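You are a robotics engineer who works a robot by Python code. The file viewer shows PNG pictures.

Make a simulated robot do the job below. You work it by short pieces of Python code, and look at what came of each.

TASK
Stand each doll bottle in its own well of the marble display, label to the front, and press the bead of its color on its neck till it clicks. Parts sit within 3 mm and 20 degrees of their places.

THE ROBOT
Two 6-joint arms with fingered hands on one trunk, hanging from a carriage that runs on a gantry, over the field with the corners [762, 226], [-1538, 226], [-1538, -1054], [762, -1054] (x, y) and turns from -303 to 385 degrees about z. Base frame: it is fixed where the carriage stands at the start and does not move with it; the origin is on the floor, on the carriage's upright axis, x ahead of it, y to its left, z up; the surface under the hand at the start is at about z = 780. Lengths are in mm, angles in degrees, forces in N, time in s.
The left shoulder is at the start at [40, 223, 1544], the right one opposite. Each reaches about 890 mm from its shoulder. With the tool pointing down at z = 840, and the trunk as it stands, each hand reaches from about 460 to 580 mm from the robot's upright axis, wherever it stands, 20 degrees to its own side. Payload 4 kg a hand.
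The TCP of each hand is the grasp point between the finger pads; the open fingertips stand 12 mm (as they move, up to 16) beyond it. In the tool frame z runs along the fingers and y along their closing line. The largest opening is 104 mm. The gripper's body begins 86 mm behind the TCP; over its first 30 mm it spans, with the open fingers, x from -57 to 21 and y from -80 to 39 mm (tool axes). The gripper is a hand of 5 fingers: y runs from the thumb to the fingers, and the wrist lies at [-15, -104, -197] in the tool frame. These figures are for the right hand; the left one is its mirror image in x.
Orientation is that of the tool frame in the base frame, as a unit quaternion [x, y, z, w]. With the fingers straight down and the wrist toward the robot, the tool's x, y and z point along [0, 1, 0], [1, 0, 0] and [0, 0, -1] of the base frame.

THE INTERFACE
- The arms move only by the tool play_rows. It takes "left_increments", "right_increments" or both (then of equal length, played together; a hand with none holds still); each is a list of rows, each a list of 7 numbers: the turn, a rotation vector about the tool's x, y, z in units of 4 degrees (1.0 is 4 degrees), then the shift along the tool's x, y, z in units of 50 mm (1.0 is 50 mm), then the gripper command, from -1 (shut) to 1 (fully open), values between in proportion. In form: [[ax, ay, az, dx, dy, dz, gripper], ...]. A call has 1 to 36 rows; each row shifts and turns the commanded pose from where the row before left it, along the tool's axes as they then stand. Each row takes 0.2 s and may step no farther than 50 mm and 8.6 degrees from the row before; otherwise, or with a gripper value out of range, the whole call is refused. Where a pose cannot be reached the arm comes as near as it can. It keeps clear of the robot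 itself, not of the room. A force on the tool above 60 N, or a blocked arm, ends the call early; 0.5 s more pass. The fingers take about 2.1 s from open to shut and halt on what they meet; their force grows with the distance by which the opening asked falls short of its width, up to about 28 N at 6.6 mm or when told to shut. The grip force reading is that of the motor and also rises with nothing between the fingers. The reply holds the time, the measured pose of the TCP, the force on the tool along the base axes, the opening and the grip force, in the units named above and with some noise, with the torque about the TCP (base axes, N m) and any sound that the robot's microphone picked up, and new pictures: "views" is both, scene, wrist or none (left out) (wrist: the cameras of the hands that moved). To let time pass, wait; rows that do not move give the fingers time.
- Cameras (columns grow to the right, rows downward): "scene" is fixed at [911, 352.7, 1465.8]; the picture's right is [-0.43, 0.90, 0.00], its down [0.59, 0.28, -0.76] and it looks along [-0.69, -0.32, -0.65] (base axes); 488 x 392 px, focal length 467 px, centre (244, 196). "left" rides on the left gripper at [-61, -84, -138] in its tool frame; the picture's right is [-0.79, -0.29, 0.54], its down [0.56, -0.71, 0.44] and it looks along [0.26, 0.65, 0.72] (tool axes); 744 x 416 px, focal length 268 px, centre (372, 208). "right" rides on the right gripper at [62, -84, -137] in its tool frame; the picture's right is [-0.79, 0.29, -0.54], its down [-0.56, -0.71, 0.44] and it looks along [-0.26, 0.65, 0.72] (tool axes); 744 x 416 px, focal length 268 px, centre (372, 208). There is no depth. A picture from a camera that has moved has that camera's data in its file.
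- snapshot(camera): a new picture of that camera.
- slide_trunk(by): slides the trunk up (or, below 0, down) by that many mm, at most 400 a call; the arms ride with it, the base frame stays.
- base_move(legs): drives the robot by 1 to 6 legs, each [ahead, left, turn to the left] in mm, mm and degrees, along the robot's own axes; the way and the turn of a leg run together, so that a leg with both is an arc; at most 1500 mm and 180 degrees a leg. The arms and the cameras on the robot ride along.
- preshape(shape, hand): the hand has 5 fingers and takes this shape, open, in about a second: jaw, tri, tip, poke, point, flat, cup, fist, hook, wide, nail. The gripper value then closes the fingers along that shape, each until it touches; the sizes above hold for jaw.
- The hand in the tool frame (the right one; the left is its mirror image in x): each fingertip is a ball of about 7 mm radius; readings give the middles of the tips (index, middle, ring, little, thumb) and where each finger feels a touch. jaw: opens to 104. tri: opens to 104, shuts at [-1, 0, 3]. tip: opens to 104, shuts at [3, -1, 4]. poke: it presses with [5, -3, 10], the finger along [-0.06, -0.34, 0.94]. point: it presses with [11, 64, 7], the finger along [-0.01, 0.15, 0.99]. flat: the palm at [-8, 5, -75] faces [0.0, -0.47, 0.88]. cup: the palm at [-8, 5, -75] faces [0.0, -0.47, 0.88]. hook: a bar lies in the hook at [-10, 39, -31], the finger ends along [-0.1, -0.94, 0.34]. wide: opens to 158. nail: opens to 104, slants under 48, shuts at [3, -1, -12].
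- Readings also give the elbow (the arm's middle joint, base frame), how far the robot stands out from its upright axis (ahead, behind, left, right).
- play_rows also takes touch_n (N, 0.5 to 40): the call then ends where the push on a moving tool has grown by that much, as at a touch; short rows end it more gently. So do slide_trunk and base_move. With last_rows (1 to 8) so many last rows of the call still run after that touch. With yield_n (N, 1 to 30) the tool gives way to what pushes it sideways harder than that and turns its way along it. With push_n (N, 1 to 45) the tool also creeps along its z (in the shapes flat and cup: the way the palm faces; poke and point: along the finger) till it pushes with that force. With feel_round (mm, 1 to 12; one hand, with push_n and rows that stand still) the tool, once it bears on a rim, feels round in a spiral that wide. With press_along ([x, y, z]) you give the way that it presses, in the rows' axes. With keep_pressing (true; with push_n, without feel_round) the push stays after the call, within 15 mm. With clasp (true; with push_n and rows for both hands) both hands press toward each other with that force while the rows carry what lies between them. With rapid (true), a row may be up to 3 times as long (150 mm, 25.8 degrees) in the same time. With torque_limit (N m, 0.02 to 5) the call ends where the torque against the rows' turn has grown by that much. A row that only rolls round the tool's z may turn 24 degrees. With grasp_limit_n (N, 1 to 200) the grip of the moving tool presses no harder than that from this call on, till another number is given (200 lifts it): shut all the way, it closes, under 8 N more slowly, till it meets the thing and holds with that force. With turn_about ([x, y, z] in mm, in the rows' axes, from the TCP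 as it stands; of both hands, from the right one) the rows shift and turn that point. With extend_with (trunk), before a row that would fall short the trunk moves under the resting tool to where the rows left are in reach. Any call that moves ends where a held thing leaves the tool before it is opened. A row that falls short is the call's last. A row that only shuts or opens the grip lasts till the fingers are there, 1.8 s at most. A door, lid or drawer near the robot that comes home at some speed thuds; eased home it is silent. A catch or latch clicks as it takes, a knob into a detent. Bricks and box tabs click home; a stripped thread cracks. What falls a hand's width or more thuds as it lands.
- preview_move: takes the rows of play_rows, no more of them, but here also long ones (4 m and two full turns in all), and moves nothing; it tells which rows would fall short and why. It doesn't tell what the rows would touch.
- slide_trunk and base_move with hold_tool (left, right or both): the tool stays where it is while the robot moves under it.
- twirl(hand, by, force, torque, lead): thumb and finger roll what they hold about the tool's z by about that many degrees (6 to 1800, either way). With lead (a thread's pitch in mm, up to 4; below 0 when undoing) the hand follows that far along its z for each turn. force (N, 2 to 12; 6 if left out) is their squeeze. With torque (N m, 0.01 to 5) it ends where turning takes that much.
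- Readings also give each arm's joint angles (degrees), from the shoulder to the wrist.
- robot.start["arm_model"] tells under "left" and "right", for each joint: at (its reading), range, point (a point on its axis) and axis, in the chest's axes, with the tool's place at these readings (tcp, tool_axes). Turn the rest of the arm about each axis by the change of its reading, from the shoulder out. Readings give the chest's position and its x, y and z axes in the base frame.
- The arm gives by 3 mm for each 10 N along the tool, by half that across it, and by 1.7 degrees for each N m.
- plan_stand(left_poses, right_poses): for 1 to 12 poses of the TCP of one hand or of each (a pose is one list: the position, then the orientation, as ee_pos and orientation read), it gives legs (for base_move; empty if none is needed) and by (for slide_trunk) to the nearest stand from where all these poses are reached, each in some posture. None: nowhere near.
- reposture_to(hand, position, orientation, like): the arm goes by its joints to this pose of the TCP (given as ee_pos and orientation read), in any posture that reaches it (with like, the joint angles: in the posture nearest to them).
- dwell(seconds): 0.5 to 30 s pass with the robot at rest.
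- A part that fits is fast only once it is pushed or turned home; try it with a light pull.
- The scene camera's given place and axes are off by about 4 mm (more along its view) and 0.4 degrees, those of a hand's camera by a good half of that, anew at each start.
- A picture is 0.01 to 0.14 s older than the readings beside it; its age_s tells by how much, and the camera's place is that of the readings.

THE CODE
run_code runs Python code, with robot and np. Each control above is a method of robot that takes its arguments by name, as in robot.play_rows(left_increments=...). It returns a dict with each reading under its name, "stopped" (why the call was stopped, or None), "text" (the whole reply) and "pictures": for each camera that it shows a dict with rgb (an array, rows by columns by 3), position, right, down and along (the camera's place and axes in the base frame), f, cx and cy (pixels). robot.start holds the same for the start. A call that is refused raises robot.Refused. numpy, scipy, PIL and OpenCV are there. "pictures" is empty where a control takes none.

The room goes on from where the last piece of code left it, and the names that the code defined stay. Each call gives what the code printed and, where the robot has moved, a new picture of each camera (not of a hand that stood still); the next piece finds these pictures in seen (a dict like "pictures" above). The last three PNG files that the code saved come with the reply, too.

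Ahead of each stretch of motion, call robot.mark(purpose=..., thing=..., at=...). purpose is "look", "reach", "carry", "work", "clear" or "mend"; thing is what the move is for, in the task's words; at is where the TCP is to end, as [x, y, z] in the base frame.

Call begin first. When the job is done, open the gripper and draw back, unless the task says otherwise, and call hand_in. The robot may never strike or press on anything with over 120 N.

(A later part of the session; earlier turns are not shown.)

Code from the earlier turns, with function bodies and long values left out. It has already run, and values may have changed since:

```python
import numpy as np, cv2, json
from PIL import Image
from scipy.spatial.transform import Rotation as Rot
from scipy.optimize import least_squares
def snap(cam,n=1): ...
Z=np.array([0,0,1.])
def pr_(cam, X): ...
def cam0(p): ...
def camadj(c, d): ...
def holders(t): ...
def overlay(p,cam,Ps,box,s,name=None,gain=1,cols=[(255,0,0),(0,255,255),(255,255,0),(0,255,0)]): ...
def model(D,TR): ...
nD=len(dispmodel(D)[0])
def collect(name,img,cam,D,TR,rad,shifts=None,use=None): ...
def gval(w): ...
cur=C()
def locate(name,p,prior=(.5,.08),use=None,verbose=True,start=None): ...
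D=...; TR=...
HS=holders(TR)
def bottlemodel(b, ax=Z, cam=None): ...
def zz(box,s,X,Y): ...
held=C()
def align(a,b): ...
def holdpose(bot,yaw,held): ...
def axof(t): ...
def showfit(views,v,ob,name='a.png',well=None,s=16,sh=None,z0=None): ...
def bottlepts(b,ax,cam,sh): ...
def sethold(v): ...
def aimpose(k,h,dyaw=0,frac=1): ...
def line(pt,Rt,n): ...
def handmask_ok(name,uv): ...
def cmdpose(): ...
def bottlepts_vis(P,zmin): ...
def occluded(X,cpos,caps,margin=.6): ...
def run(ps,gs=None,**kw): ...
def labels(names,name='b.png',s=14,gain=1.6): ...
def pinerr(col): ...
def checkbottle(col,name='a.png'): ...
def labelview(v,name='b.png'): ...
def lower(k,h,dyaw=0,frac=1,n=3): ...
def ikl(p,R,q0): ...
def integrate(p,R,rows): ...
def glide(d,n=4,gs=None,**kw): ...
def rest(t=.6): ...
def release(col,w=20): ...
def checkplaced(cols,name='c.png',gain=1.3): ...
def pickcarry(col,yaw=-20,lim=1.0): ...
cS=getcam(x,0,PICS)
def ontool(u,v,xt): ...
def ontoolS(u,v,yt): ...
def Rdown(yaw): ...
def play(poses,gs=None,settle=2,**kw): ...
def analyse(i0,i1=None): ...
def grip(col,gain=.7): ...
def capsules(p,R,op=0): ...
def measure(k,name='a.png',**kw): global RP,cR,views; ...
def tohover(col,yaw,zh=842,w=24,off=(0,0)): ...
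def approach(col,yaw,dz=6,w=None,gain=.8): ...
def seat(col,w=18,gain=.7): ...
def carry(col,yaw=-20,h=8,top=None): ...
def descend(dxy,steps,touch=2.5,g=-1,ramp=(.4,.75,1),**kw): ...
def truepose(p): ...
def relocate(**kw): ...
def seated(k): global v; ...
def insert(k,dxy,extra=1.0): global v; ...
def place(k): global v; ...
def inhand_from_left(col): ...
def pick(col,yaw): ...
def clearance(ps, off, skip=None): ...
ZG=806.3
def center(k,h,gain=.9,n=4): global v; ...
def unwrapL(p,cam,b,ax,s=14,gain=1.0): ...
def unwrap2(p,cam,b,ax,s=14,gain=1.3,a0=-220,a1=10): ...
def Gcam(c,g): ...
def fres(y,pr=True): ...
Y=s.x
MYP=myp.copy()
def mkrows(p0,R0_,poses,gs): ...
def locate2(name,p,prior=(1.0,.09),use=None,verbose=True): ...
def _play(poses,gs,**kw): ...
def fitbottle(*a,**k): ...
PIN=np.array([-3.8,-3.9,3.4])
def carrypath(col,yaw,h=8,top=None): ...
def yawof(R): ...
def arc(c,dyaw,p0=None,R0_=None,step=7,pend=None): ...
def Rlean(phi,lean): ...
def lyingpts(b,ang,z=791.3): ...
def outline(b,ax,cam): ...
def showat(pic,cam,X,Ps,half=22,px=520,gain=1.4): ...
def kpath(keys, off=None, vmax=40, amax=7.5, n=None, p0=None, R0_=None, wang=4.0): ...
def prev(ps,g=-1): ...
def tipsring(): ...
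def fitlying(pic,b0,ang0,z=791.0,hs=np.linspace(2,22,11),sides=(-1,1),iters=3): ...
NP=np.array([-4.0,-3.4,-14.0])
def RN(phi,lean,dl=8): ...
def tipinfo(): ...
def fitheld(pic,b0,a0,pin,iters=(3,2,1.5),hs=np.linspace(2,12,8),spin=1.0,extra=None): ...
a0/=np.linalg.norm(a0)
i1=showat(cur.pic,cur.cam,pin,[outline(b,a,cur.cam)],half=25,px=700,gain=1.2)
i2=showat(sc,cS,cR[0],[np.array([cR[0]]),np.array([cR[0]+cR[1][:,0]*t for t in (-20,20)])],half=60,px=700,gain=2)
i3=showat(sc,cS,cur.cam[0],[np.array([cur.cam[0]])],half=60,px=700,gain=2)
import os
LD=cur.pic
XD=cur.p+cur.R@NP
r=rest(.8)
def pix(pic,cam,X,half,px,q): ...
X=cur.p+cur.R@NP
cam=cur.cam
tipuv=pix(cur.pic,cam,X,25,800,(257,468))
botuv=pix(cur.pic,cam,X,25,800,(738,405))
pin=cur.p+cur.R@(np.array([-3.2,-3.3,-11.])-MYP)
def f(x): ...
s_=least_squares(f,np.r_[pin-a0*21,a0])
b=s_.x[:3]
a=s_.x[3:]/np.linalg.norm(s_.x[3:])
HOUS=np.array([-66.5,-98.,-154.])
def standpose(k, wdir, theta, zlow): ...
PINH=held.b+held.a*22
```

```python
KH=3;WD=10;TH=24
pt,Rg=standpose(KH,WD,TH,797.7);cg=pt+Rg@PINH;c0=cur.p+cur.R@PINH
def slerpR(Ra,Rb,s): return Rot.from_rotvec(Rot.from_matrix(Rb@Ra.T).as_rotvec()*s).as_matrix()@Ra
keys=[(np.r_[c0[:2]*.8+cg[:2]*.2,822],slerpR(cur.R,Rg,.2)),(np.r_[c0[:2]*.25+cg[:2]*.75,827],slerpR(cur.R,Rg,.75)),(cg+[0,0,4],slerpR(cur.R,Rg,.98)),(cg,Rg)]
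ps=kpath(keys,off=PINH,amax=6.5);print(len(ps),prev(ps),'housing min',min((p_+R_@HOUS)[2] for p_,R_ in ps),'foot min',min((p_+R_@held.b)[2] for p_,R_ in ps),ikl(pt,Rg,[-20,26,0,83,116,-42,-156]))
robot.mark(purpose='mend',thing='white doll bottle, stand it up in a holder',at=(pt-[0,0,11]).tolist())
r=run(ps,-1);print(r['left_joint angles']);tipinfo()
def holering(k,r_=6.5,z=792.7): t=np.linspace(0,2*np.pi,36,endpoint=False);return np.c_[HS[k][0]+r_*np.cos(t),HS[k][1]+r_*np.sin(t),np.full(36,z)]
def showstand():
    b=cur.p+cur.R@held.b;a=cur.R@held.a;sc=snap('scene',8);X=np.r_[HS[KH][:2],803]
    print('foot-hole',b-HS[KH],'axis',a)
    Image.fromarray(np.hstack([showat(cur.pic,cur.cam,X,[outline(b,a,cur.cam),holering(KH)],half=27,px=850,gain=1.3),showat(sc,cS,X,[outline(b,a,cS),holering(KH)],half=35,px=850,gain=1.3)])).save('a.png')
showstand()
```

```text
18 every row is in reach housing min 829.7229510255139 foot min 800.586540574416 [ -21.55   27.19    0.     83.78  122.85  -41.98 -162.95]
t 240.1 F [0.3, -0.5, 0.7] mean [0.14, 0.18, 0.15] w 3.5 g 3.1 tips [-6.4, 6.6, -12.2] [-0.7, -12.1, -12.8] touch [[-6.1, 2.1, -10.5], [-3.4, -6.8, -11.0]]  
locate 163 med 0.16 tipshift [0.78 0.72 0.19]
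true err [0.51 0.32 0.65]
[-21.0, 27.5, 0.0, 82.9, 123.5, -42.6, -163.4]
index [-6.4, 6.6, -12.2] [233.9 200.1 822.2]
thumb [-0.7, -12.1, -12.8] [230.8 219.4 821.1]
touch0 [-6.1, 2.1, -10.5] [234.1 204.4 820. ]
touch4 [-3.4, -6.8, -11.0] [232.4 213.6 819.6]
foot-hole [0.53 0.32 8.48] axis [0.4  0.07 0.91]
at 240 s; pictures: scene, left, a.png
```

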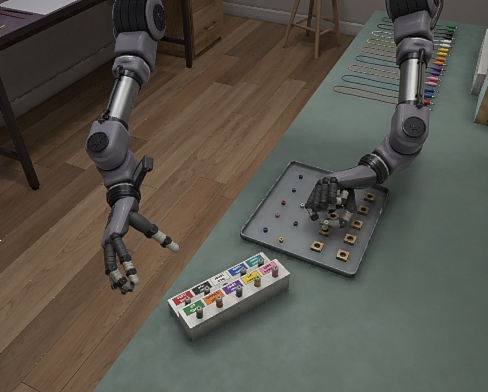

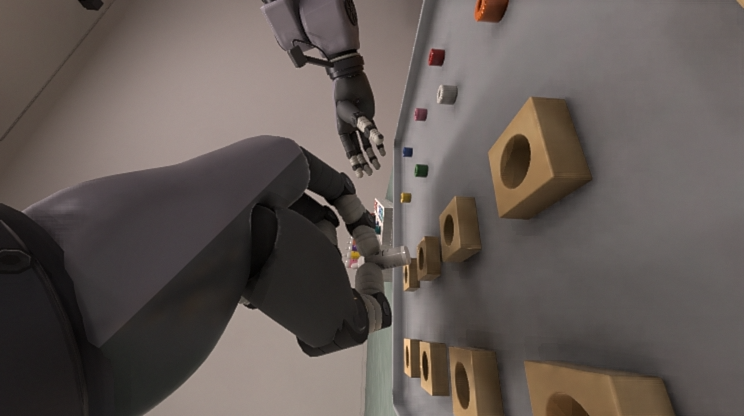

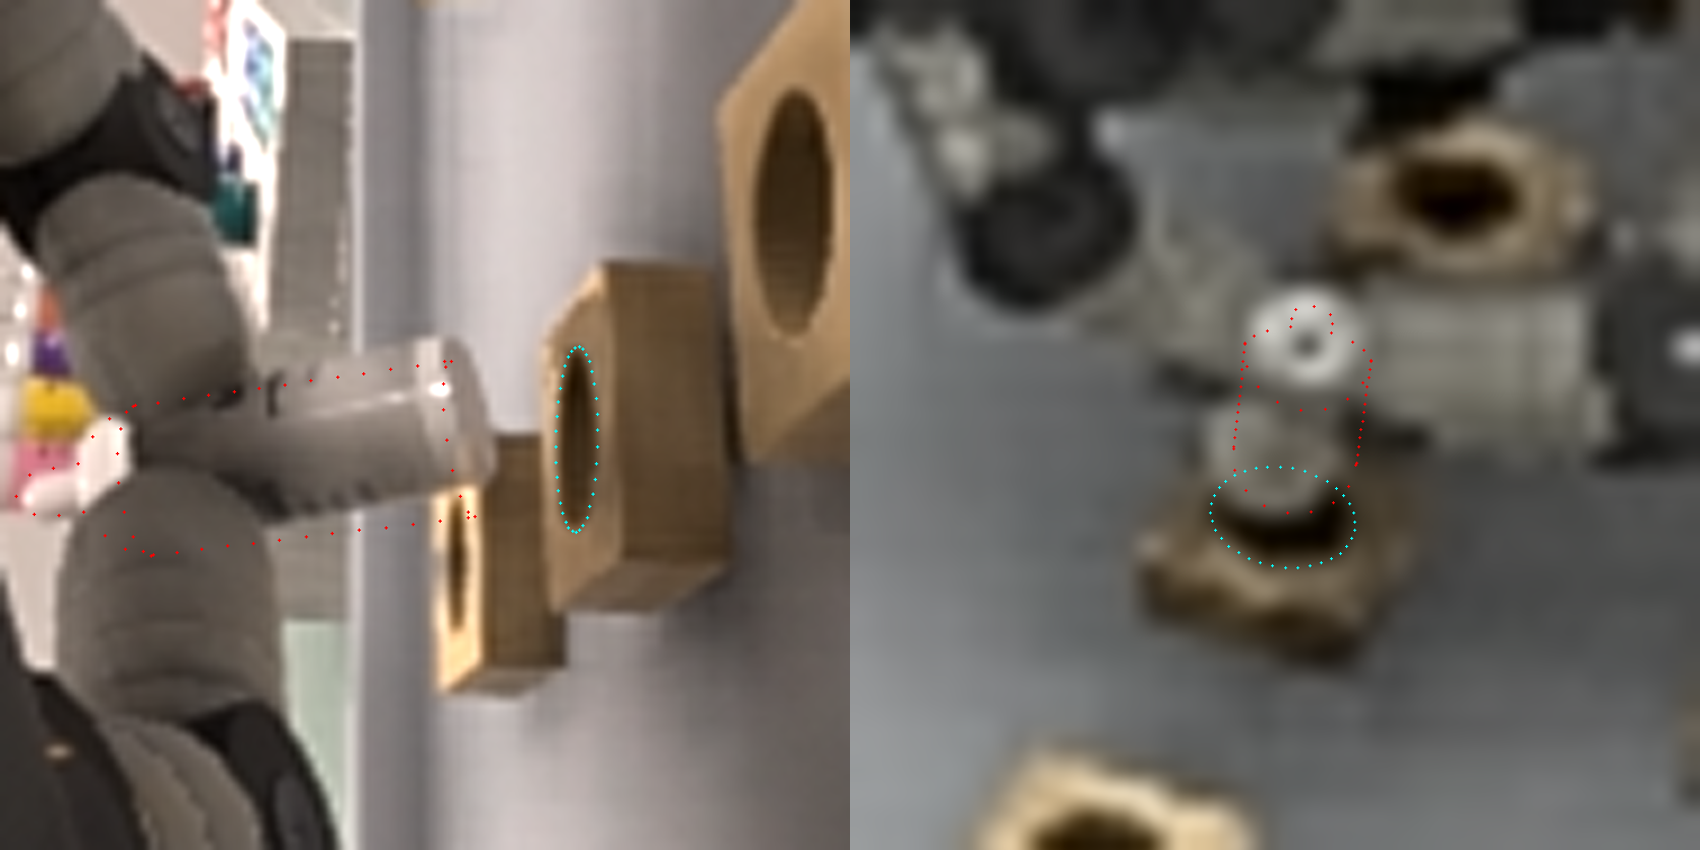

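```python
RP=snap('right',8);cR=locate('right',RP,verbose=False);sc=snap('scene',12)
X=np.r_[HS[KH][:2],803];b=cur.p+cur.R@held.b;a=cur.R@held.a
print(pr_(cR,np.array([X])),cR[0])
Image.fromarray(RP['rgb']).save('b.png')
tipuv=pix(cur.pic,cur.cam,X,27,850,(21,503));botuv=pix(cur.pic,cur.cam,X,27,850,(461,411))
stip=pix(sc,cS,X,35,850,(455,338));sbot=pix(sc,cS,X,35,850,(425,462))
pin=cur.p+cur.R@(np.array([-3.5,-2.8,-11.5])-MYP);cam=cur.cam
def f(x):
    b=x[:3];a=x[3:]/np.linalg.norm(x[3:]);q=pin-b;q=q-a*(q@a);vd=(cam[0]-b)/np.linalg.norm(cam[0]-b)
    return np.r_[(pr_(cam,np.array([b+a*34.3]))[0]-tipuv)/.4,(pr_(cam,np.array([b-a*.8]))[0]-botuv)/.4,q/1.2,(np.degrees(np.arcsin(-vd@a))-19)/3,(np.linalg.norm(x[3:])-1)*100,
       (pr_(cS,np.array([b+a*32]))[0]-stip)/.4,(pr_(cS,np.array([b]))[0]-sbot)/.6]
s_=least_squares(f,np.r_[b,a]);b=s_.x[:3];a=s_.x[3:]/np.linalg.norm(s_.x[3:]);print(s_.fun.round(1))
held.b=cur.R.T@(b-cur.p);held.a=cur.R.T@a;print(held.b,held.a,'tilt',np.degrees(np.arccos(a[2])),'toward',np.degrees(np.arctan2(a[1],a[0])));showstand()
```

```text
[[-639.38  984.94]] [ 359.38 -113.1   924.97]
Traceback (most recent call last):
  File "code135", line 4, in <module>
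    Image.fromarray(RP['rgb']).save('b.png')
    ~~~~~~~~~~~~~~~^^^^^^^^^^^
TypeError: Cannot handle this data type: (1, 1, 3), <f8
at 240 s; pictures: none, as the robot has not moved
```

```python
tipuv=pix(cur.pic,cur.cam,X,27,850,(21,503));botuv=pix(cur.pic,cur.cam,X,27,850,(461,411))
stip=pix(sc,cS,X,35,850,(455,338));sbot=pix(sc,cS,X,35,850,(425,462))
pin=cur.p+cur.R@(np.array([-3.5,-2.8,-11.5])-MYP);cam=cur.cam
def f(x):
    b=x[:3];a=x[3:]/np.linalg.norm(x[3:]);q=pin-b;q=q-a*(q@a);vd=(cam[0]-b)/np.linalg.norm(cam[0]-b)
    return np.r_[(pr_(cam,np.array([b+a*34.3]))[0]-tipuv)/.4,(pr_(cam,np.array([b-a*.8]))[0]-botuv)/.4,q/1.2,(np.degrees(np.arcsin(-vd@a))-19)/3,(np.linalg.norm(x[3:])-1)*100,
       (pr_(cS,np.array([b+a*32]))[0]-stip)/.4,(pr_(cS,np.array([b]))[0]-sbot)/.6]
s_=least_squares(f,np.r_[b,a]);b=s_.x[:3];a=s_.x[3:]/np.linalg.norm(s_.x[3:]);print(s_.fun.round(1))
held.b=cur.R.T@(b-cur.p);held.a=cur.R.T@a;print(held.b,held.a,'tilt',np.degrees(np.arccos(a[2])),'toward',np.degrees(np.arctan2(a[1],a[0])));showstand()
```

```text
[ 0.6 -0.  -0.4  0.2 -0.9  0.   0.5 -1.7  0.   0.1 -0.7  0.1 -1.2]
[-23.59 -11.27  -7.92] [ 0.94  0.29 -0.16] tilt 27.717561277650933 toward 15.704464512942028
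foot-hole [ 0.59 -1.53  8.95] axis [0.45 0.13 0.89]
at 240 s; pictures: a.png
```

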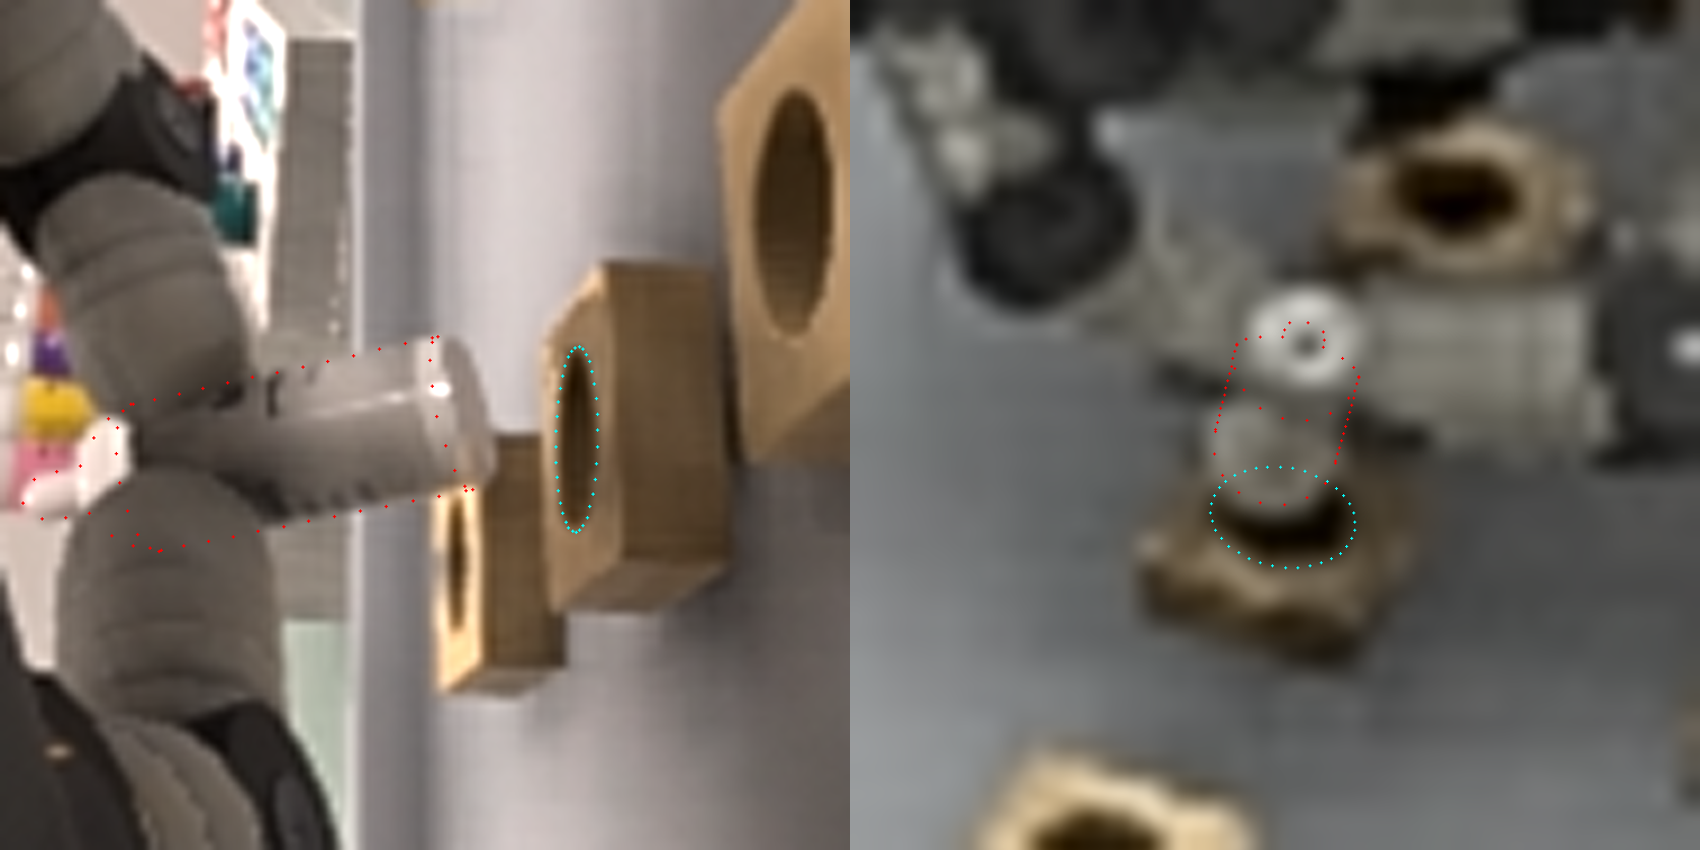

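```python
b=cur.p+cur.R@held.b;e=HS[KH][:2]+[-.3,0]-b[:2]
r=descend(e*.85,[1.5,2,1.8,1.2,.8,.5],touch=1.8,ramp=(.4,.75,.95,1));tipinfo();showstand()
```

```text
t 241.6 F [0.3, 1.1, 0.5] mean None w 3.5 g 2.8 tips [-6.4, 6.6, -12.2] [-0.7, -12.1, -12.8] touch [[-4.5, 1.5, -9.8], [-1.8, -7.5, -10.9]]  
locate 136 med 0.2 tipshift [1.59 0.22 1.34]
moved [-0.07  2.26 -7.44]
index [-6.4, 6.6, -12.2] [233.8 202.4 814.8]
thumb [-0.7, -12.1, -12.8] [230.8 221.7 813.7]
touch0 [-4.5, 1.5, -9.8] [235.2 208.  813.2]
touch4 [-1.8, -7.5, -10.9] [233.1 217.2 813.1]
foot-hole [0.5  0.75 1.54] axis [0.45 0.13 0.88]
at 242 s; pictures: scene, left, a.png
```

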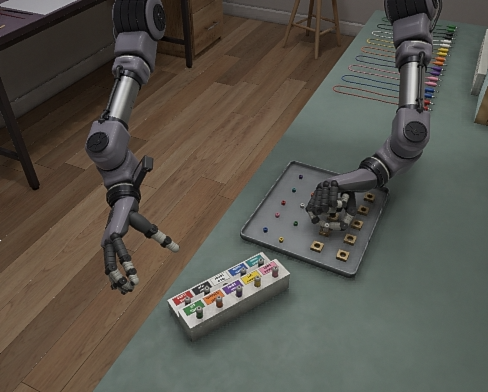

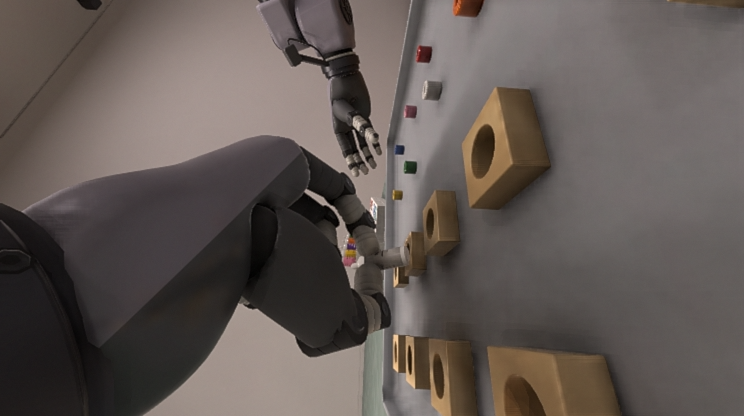

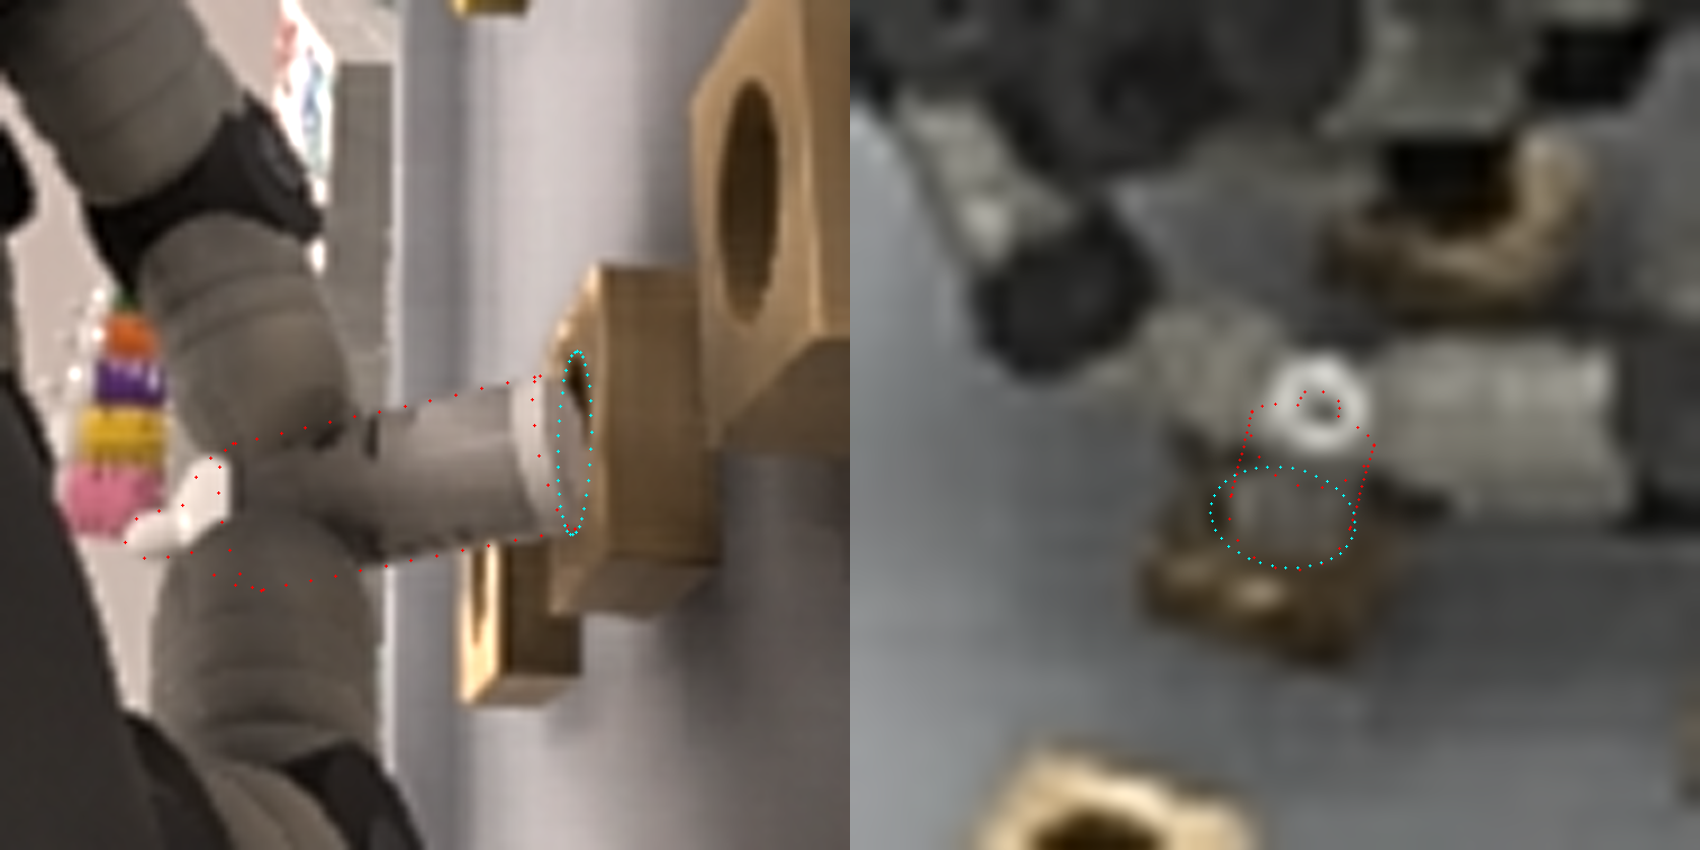

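```python
r=descend([-1.9,-1.2],[.4,.9,1.1,1,.8],touch=1.8,ramp=(.35,.6,.8,.92,1));tipinfo();showstand()
```

```text
t 243.0 F [0.0, 0.5, 0.3] mean None w 3.7 g 3.1 tips [-6.4, 6.6, -12.2] [-0.7, -12.1, -12.8] touch [[-5.3, 1.3, -10.6], [-1.7, -6.9, -11.9]]  
locate 117 med 0.22 tipshift [1.14 0.49 1.5 ]
moved [-1.11 -1.5  -3.99]
index [-6.4, 6.6, -12.2] [232.7 200.9 810.8]
thumb [-0.7, -12.1, -12.8] [229.7 220.2 809.7]
touch0 [-5.3, 1.3, -10.6] [233.  206.3 809. ]
touch4 [-1.7, -6.9, -11.9] [231.4 215.1 810. ]
foot-hole [-0.59 -0.74 -2.47] axis [0.45 0.13 0.89]
at 243 s; pictures: scene, left, a.png
```

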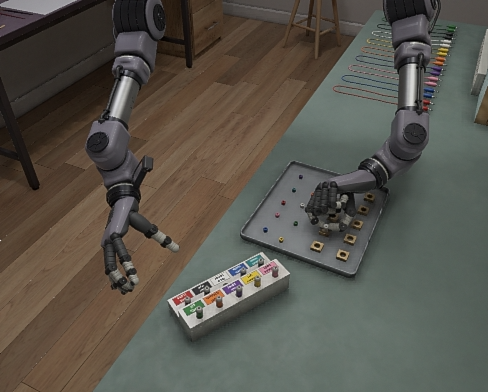

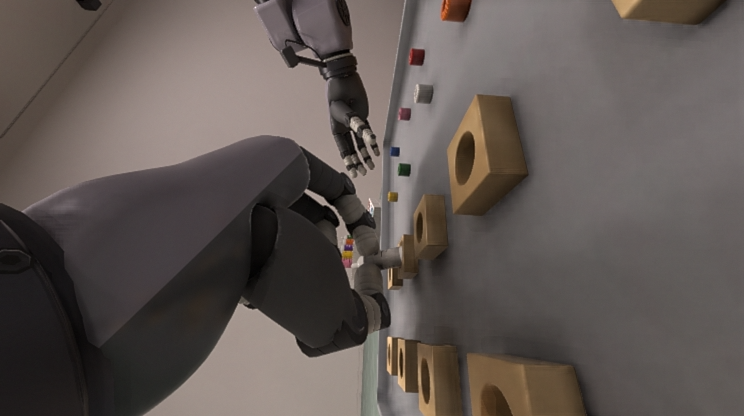

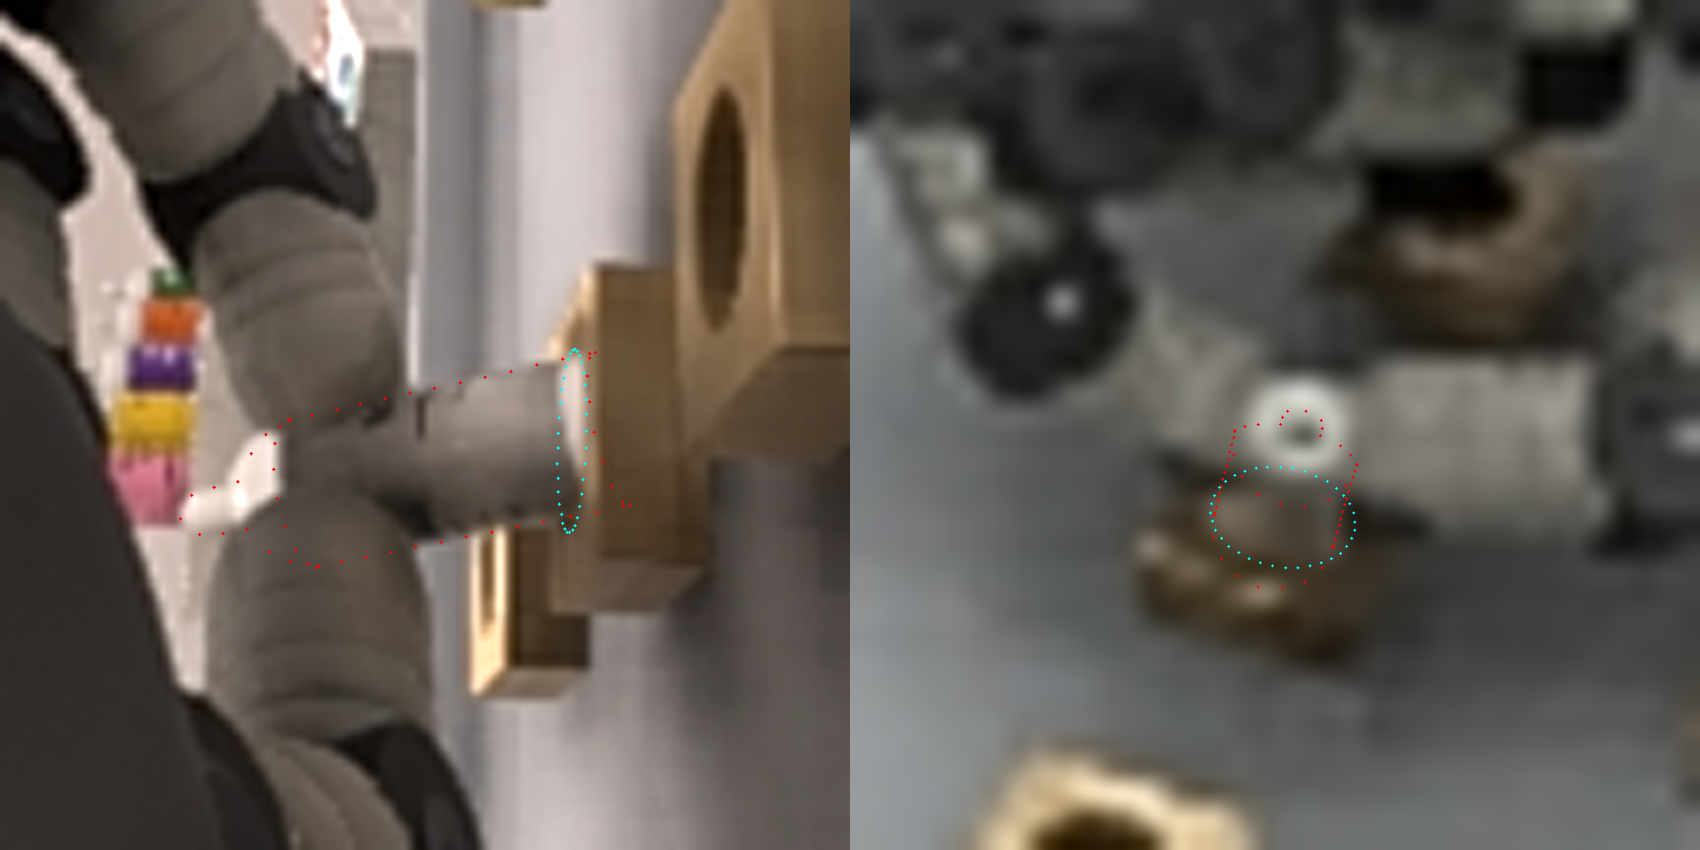

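```python
r=descend([-5.2,-1.2],[.6,.6,.3,.1,.05,.05],touch=2.5,ramp=(.08,.22,.45,.7,.9,1));tipinfo()
pin=cur.p+cur.R@(held.b+held.a*21.6);print(pin-HS[KH])
a=pin-np.r_[HS[KH][:2]+[-1,0],787.5];a/=np.linalg.norm(a);b=pin-a*21.6;held.b=cur.R.T@(b-cur.p);held.a=cur.R.T@a;showstand()
```

```text
t 244.4 F [1.2, 1.5, -0.1] mean None w 3.6 g 2.8 tips [-6.4, 6.6, -12.2] [-0.4, -11.9, -12.9] touch [[-5.9, 2.5, -8.9], [-3.2, -6.6, -9.2]]  
locate 112 med 0.18 tipshift [ 3.04 -0.03 -0.33]
moved [-3.71 -0.84 -1.82]
index [-6.4, 6.6, -12.2] [229.  200.1 809. ]
thumb [-0.4, -11.9, -12.9] [226.1 219.3 808.2]
touch0 [-5.9, 2.5, -8.9] [230.7 204.2 806.1]
touch4 [-3.2, -6.6, -9.2] [229.2 213.6 805.5]
[ 5.38  1.14 14.84]
foot-hole [-1.15 -0.03 -5.72] axis [0.3  0.05 0.95]
at 244 s; pictures: scene, left, a.png
```

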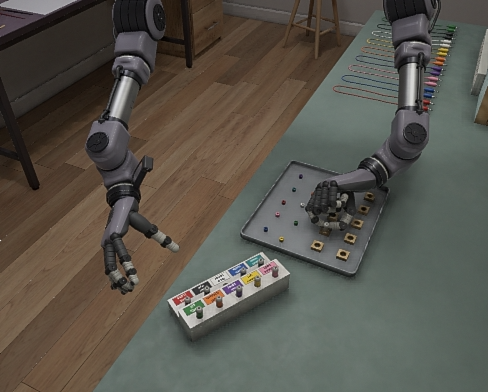

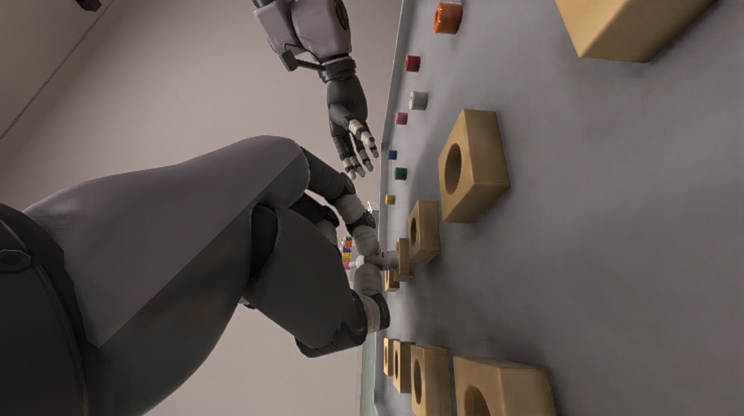

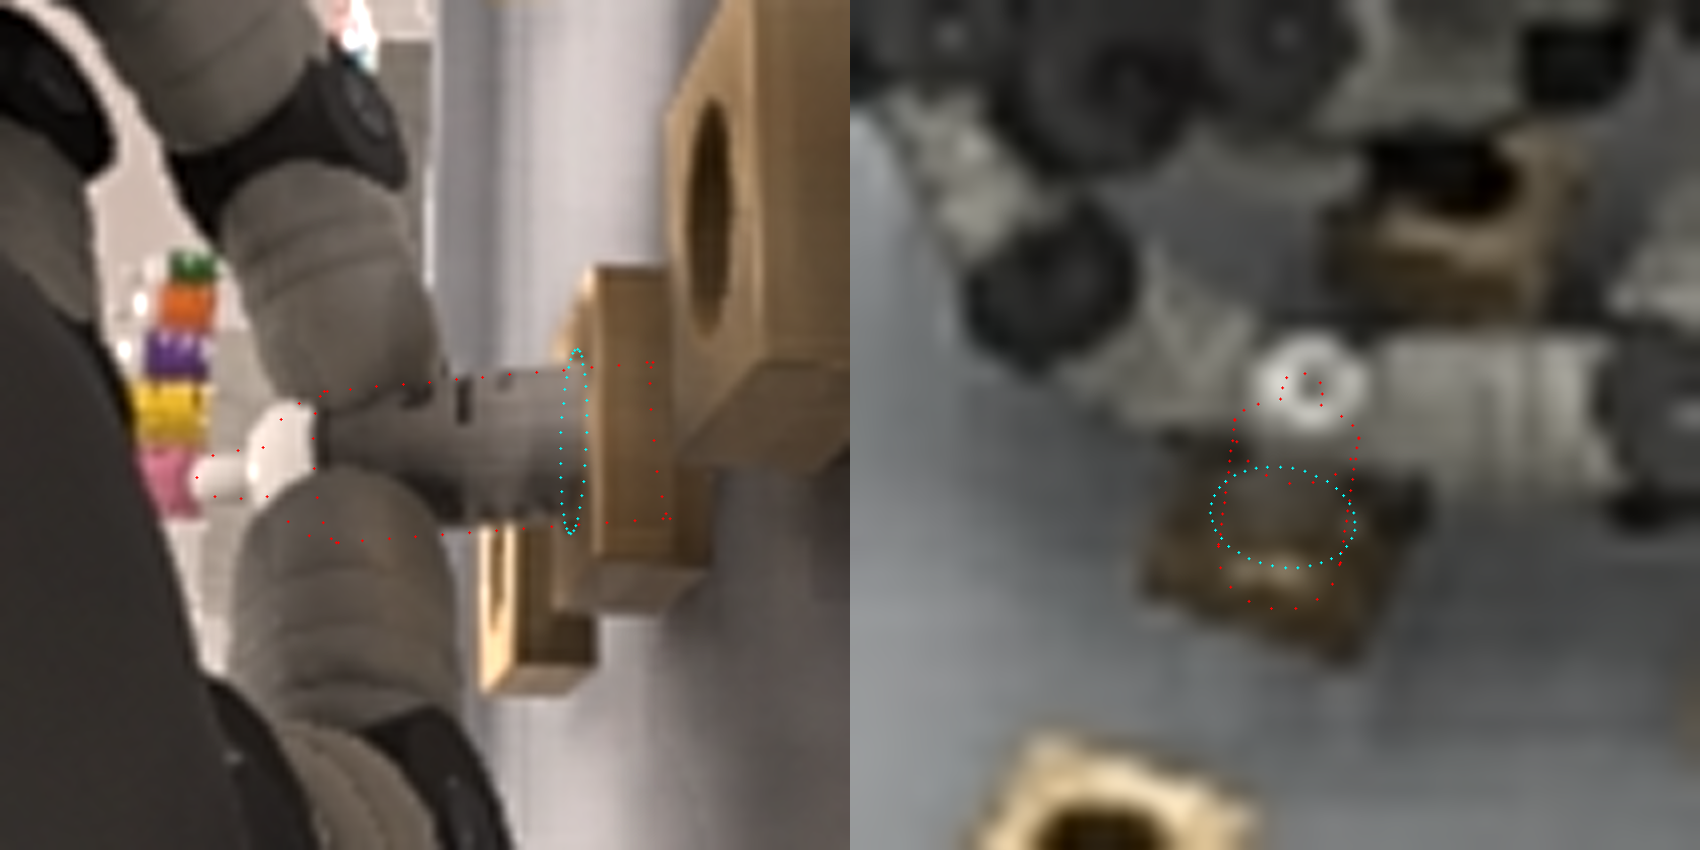

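```python
r=descend([-3.0,-.7],[.02,.02,.02,.02],touch=2.5,ramp=(.3,.6,.85,1))
pin=cur.p+cur.R@(held.b+held.a*21.6);print(pin-HS[KH])
r=play([(cur.p,cur.R)]*3,[gval(13),gval(18),gval(24)],settle=0);relocate();tipinfo()
b=np.r_[HS[KH][:2],786.4];held.b=cur.R.T@(b-cur.p);held.a=cur.R.T@Z;showstand()
Image.fromarray(unwrap2(cur.pic,cur.cam,b,Z,16,2.2,a0=-290,a1=-90)).save('b.png')
```

```text
t 245.5 F [1.0, -0.4, -0.9] mean None w 3.6 g 3.8 tips [-6.4, 6.6, -12.2] [-0.4, -11.9, -12.9] touch [[-5.6, 1.6, -8.7], [-3.1, -6.8, -8.8]]  
locate 111 med 0.18 tipshift [5.22 1.94 0.49]
moved [-0.16  0.14  0.21]
[ 5.22  1.29 15.04]
t 247.4 F [-0.9, 0.1, -1.0] mean [0.09, 0.09, 0.05] w 22.6 g 0.0 tips [-8.3, 18.1, -11.6] [0.4, -20.5, -12.5] touch []  
locate 109 med 0.2 tipshift [5.22 2.08 0.48]
Traceback (most recent call last):
  File "code140", line 3, in <module>
    r=play([(cur.p,cur.R)]*3,[gval(13),gval(18),gval(24)],settle=0);relocate();tipinfo()
                                                                               ~~~~~~~^^
  File "code126", line 5, in tipinfo
    for nm,t in [('index',r['left_fingertips'][0]),('thumb',r['left_fingertips'][4])]+[('touch%d'%i,t) for i,t in enumerate(r['left_touch'] or []) if t]:
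                                                                                                                            ~^^^^^^^^^^^^^^
KeyError: 'left_touch'
at 247 s; pictures: scene, left
```

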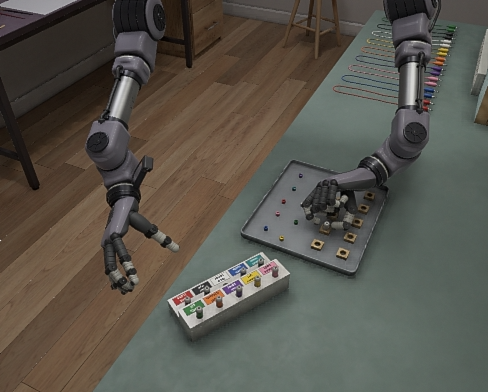

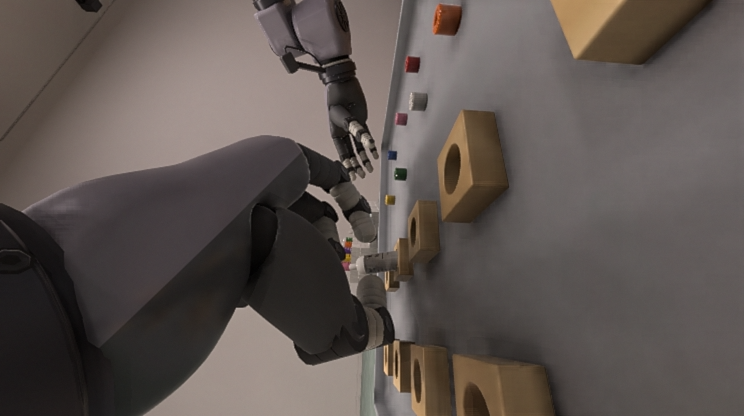

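```python
def tipinfo():
    tcp=cur.p-cur.R@MYP;r=cur.r
    for nm,t in [('index',r['left_fingertips'][0]),('thumb',r['left_fingertips'][4])]+[('touch%d'%i,t) for i,t in enumerate(r.get('left_touch') or []) if t]:
        print(nm,t,(tcp+cur.R@np.array(t)).round(1))
b=np.r_[HS[KH][:2],786.4];held.b=cur.R.T@(b-cur.p);held.a=cur.R.T@Z;showstand()
Image.fromarray(unwrap2(cur.pic,cur.cam,b,Z,16,2.2,a0=-290,a1=-90)).save('b.png')
print(TR,D)
```

```text
foot-hole [ 0.   -0.   -6.33] axis [0. 0. 1.]
[176.09 209.95  -1.44 792.73  48.05  52.1   20.43   6.24] [444.05  94.55 -30.74 803.26 823.36  38.04  42.06   5.62  33.81  16.82  18.98]
at 247 s; pictures: a.png, b.png
```

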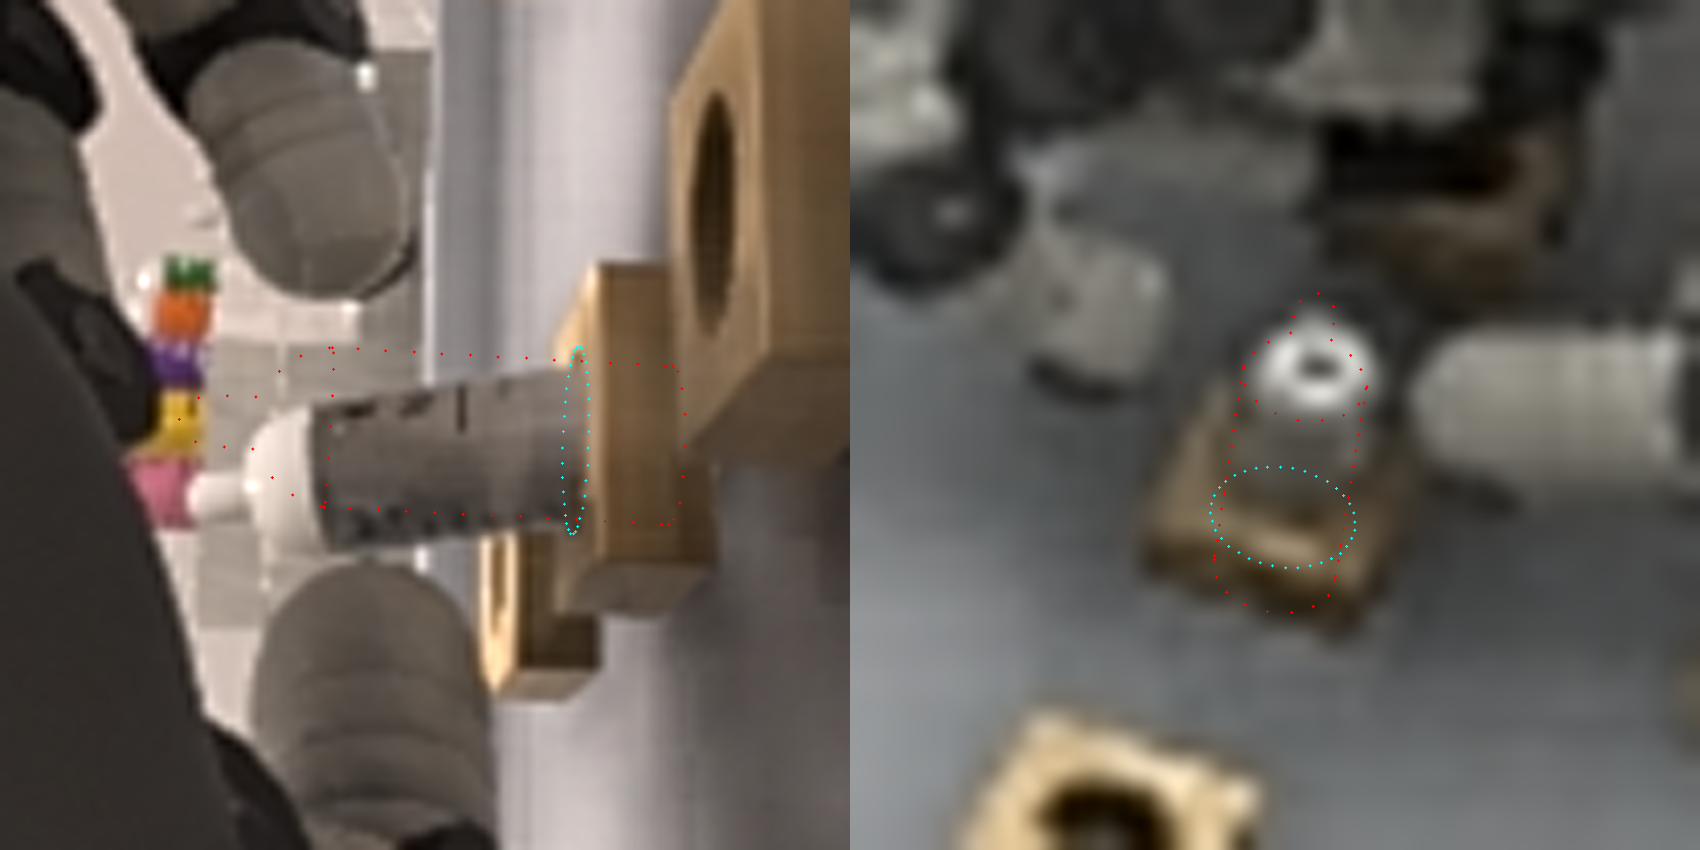

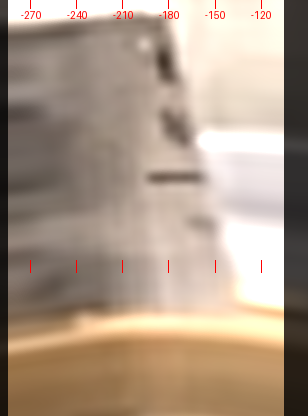

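```python
TR0=TR.copy();HS0=HS.copy()
def fittray(name,p,cam,TRs,freecam=False,prior=(1.0,.09),rads=(2.5,1.5,1.25)):
    img=p['rgb'].astype(np.float32);x=np.zeros(9);sig=np.r_[np.repeat(prior if freecam else (.001,.0001),3),4,4,2]
    def mk(x): T_=TRs.copy();T_[:3]+=x[6:];return camadj(cam,x[:6]),T_
    for rad in rads:
        c_,T_=mk(x);ii,uv,n=collect(name,img,c_,D,T_,rad)
        def f(x):
            c_,T_=mk(x);e=((pr_(c_,model(D,T_)[0][ii])-uv)*n).sum(1)
            return np.r_[np.sign(e)*np.sqrt(.16*np.log1p(e*e/.16))/.5,x/sig]
        x=least_squares(f,x).x
    c_,T_=mk(x);print('tray',T_[:3],'d',x.round(2),'n disp/tray',(ii<nD).sum(),(ii>=nD).sum());return T_
sc=snap('scene',12);T_=TR0.copy();T_[:2]+=[-4.5,-1]
T1=fittray('scene',sc,cS,T_,rads=(1.5,1.25,1.0))
Image.fromarray(np.array(overlay(sc,cS,[model(D,T1)[0][nD:]],(230,150,400,290),7,None,1.3))).save('a.png')
```

```text
tray [171.61 208.68  -1.32] d [ 0.    0.   -0.   -0.    0.   -0.    0.02 -0.28  0.12] n disp/tray 213 160
at 247 s; pictures: a.png
```

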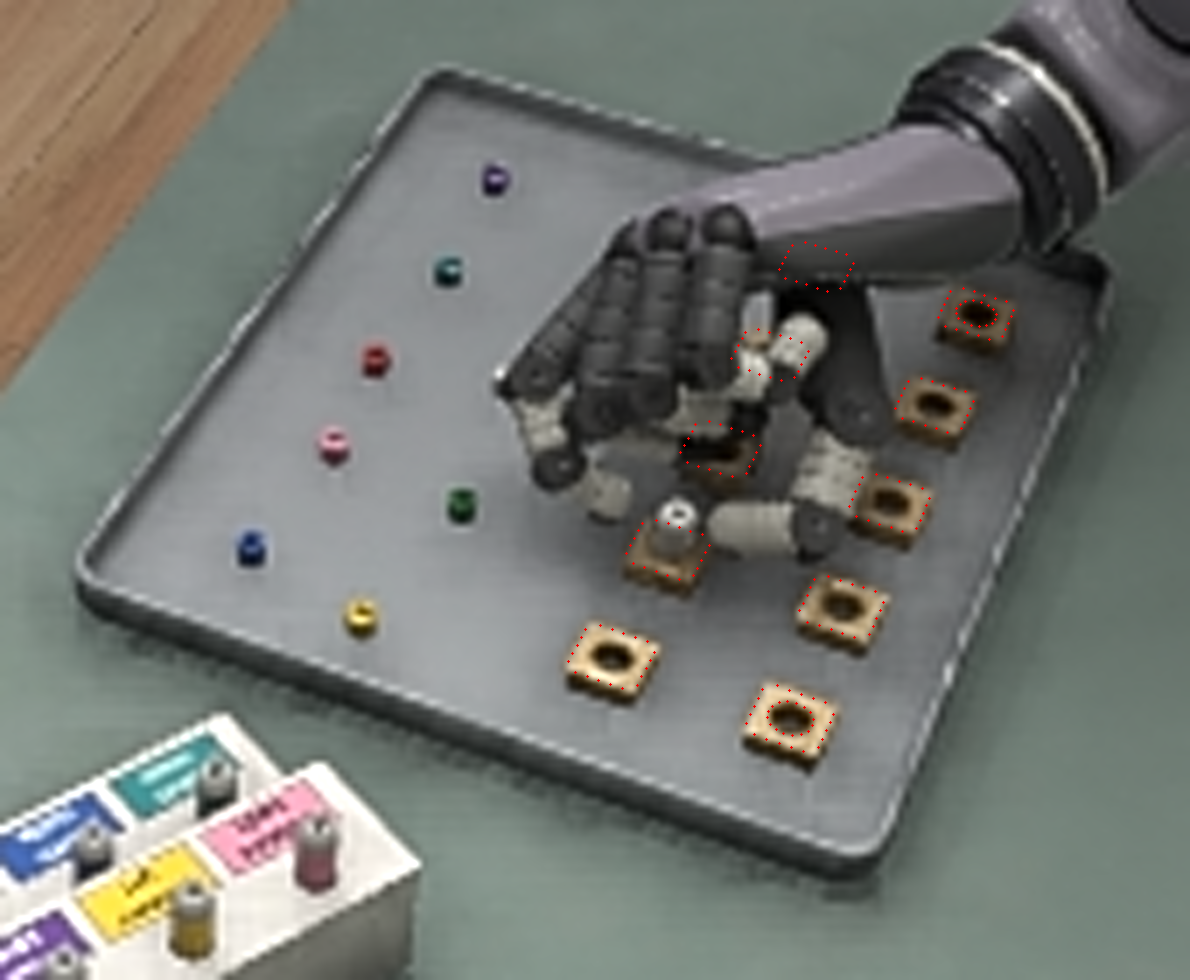

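```python
TR=T1.copy();HS=holders(TR);relocate();print(HS[KH])
c0=cur.p+cur.R@NP;Rg=Rdown(-14);Bt=np.r_[HS[KH][:2]+[3,1],848.];cg=Bt-Rg@PIN+Rg@NP
keys=[(c0+[0,0,14],cur.R),(c0+[-1,0,30],slerpR(cur.R,Rg,.12)),(np.r_[c0[:2],858],slerpR(cur.R,Rg,.6)),(cg,Rg)]
ps=kpath(keys,off=NP,amax=7.5);print(len(ps),prev(ps))
robot.mark(purpose='mend',thing='white doll bottle, regrasp from above',at=(np.r_[HS[KH][:2],ZG]-Rg@PIN).tolist())
r=run(ps,[gval(30)]*8+list(np.linspace(gval(36),gval(80),len(ps)-8)))
r=robot.preshape(shape='tip',hand='left');cur.r=r;cur.g=1;cur.pic=snap('left',4);relocate()
T2=fittray('left',cur.pic,Gcam(camadj(cam0(cur.pic),Y[:6]),Y[6:]),TR,freecam=True)
sc=snap('scene',12);T3=fittray('scene',sc,cS,TR,rads=(1.5,1.25,1.0))
b=np.r_[HS[KH][:2],786.4];held.b=cur.R.T@(b-cur.p);held.a=cur.R.T@Z;showstand()
```

```text
locate 112 med 0.23 tipshift [0.77 0.87 0.49]
[219.65 207.57 792.73]
15 every row is in reach
t 251.1 F [-0.3, 0.0, -0.4] mean [0.01, 0.14, 0.13] w 78.1 g 0.0 tips [-9.8, 46.1, 3.1] [-0.4, -47.3, 2.9] touch []  
locate 329 med 0.17 tipshift [-0.6   0.17  0.  ]
true err [ 0.58  0.24 -1.14]
locate 327 med 0.17 tipshift [-0.59  0.08  0.01]
tray [171.8  209.15  -1.4 ] d [-0.23  0.16 -0.21 -0.11  0.02 -0.02  0.2   0.47 -0.08] n disp/tray 278 51
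tray [171.51 208.69  -1.37] d [ 0.    0.   -0.   -0.    0.   -0.   -0.1   0.01 -0.05] n disp/tray 213 177
foot-hole [ 0.    0.   -6.33] axis [-0. -0.  1.]
at 255 s; pictures: scene, left, a.png
```

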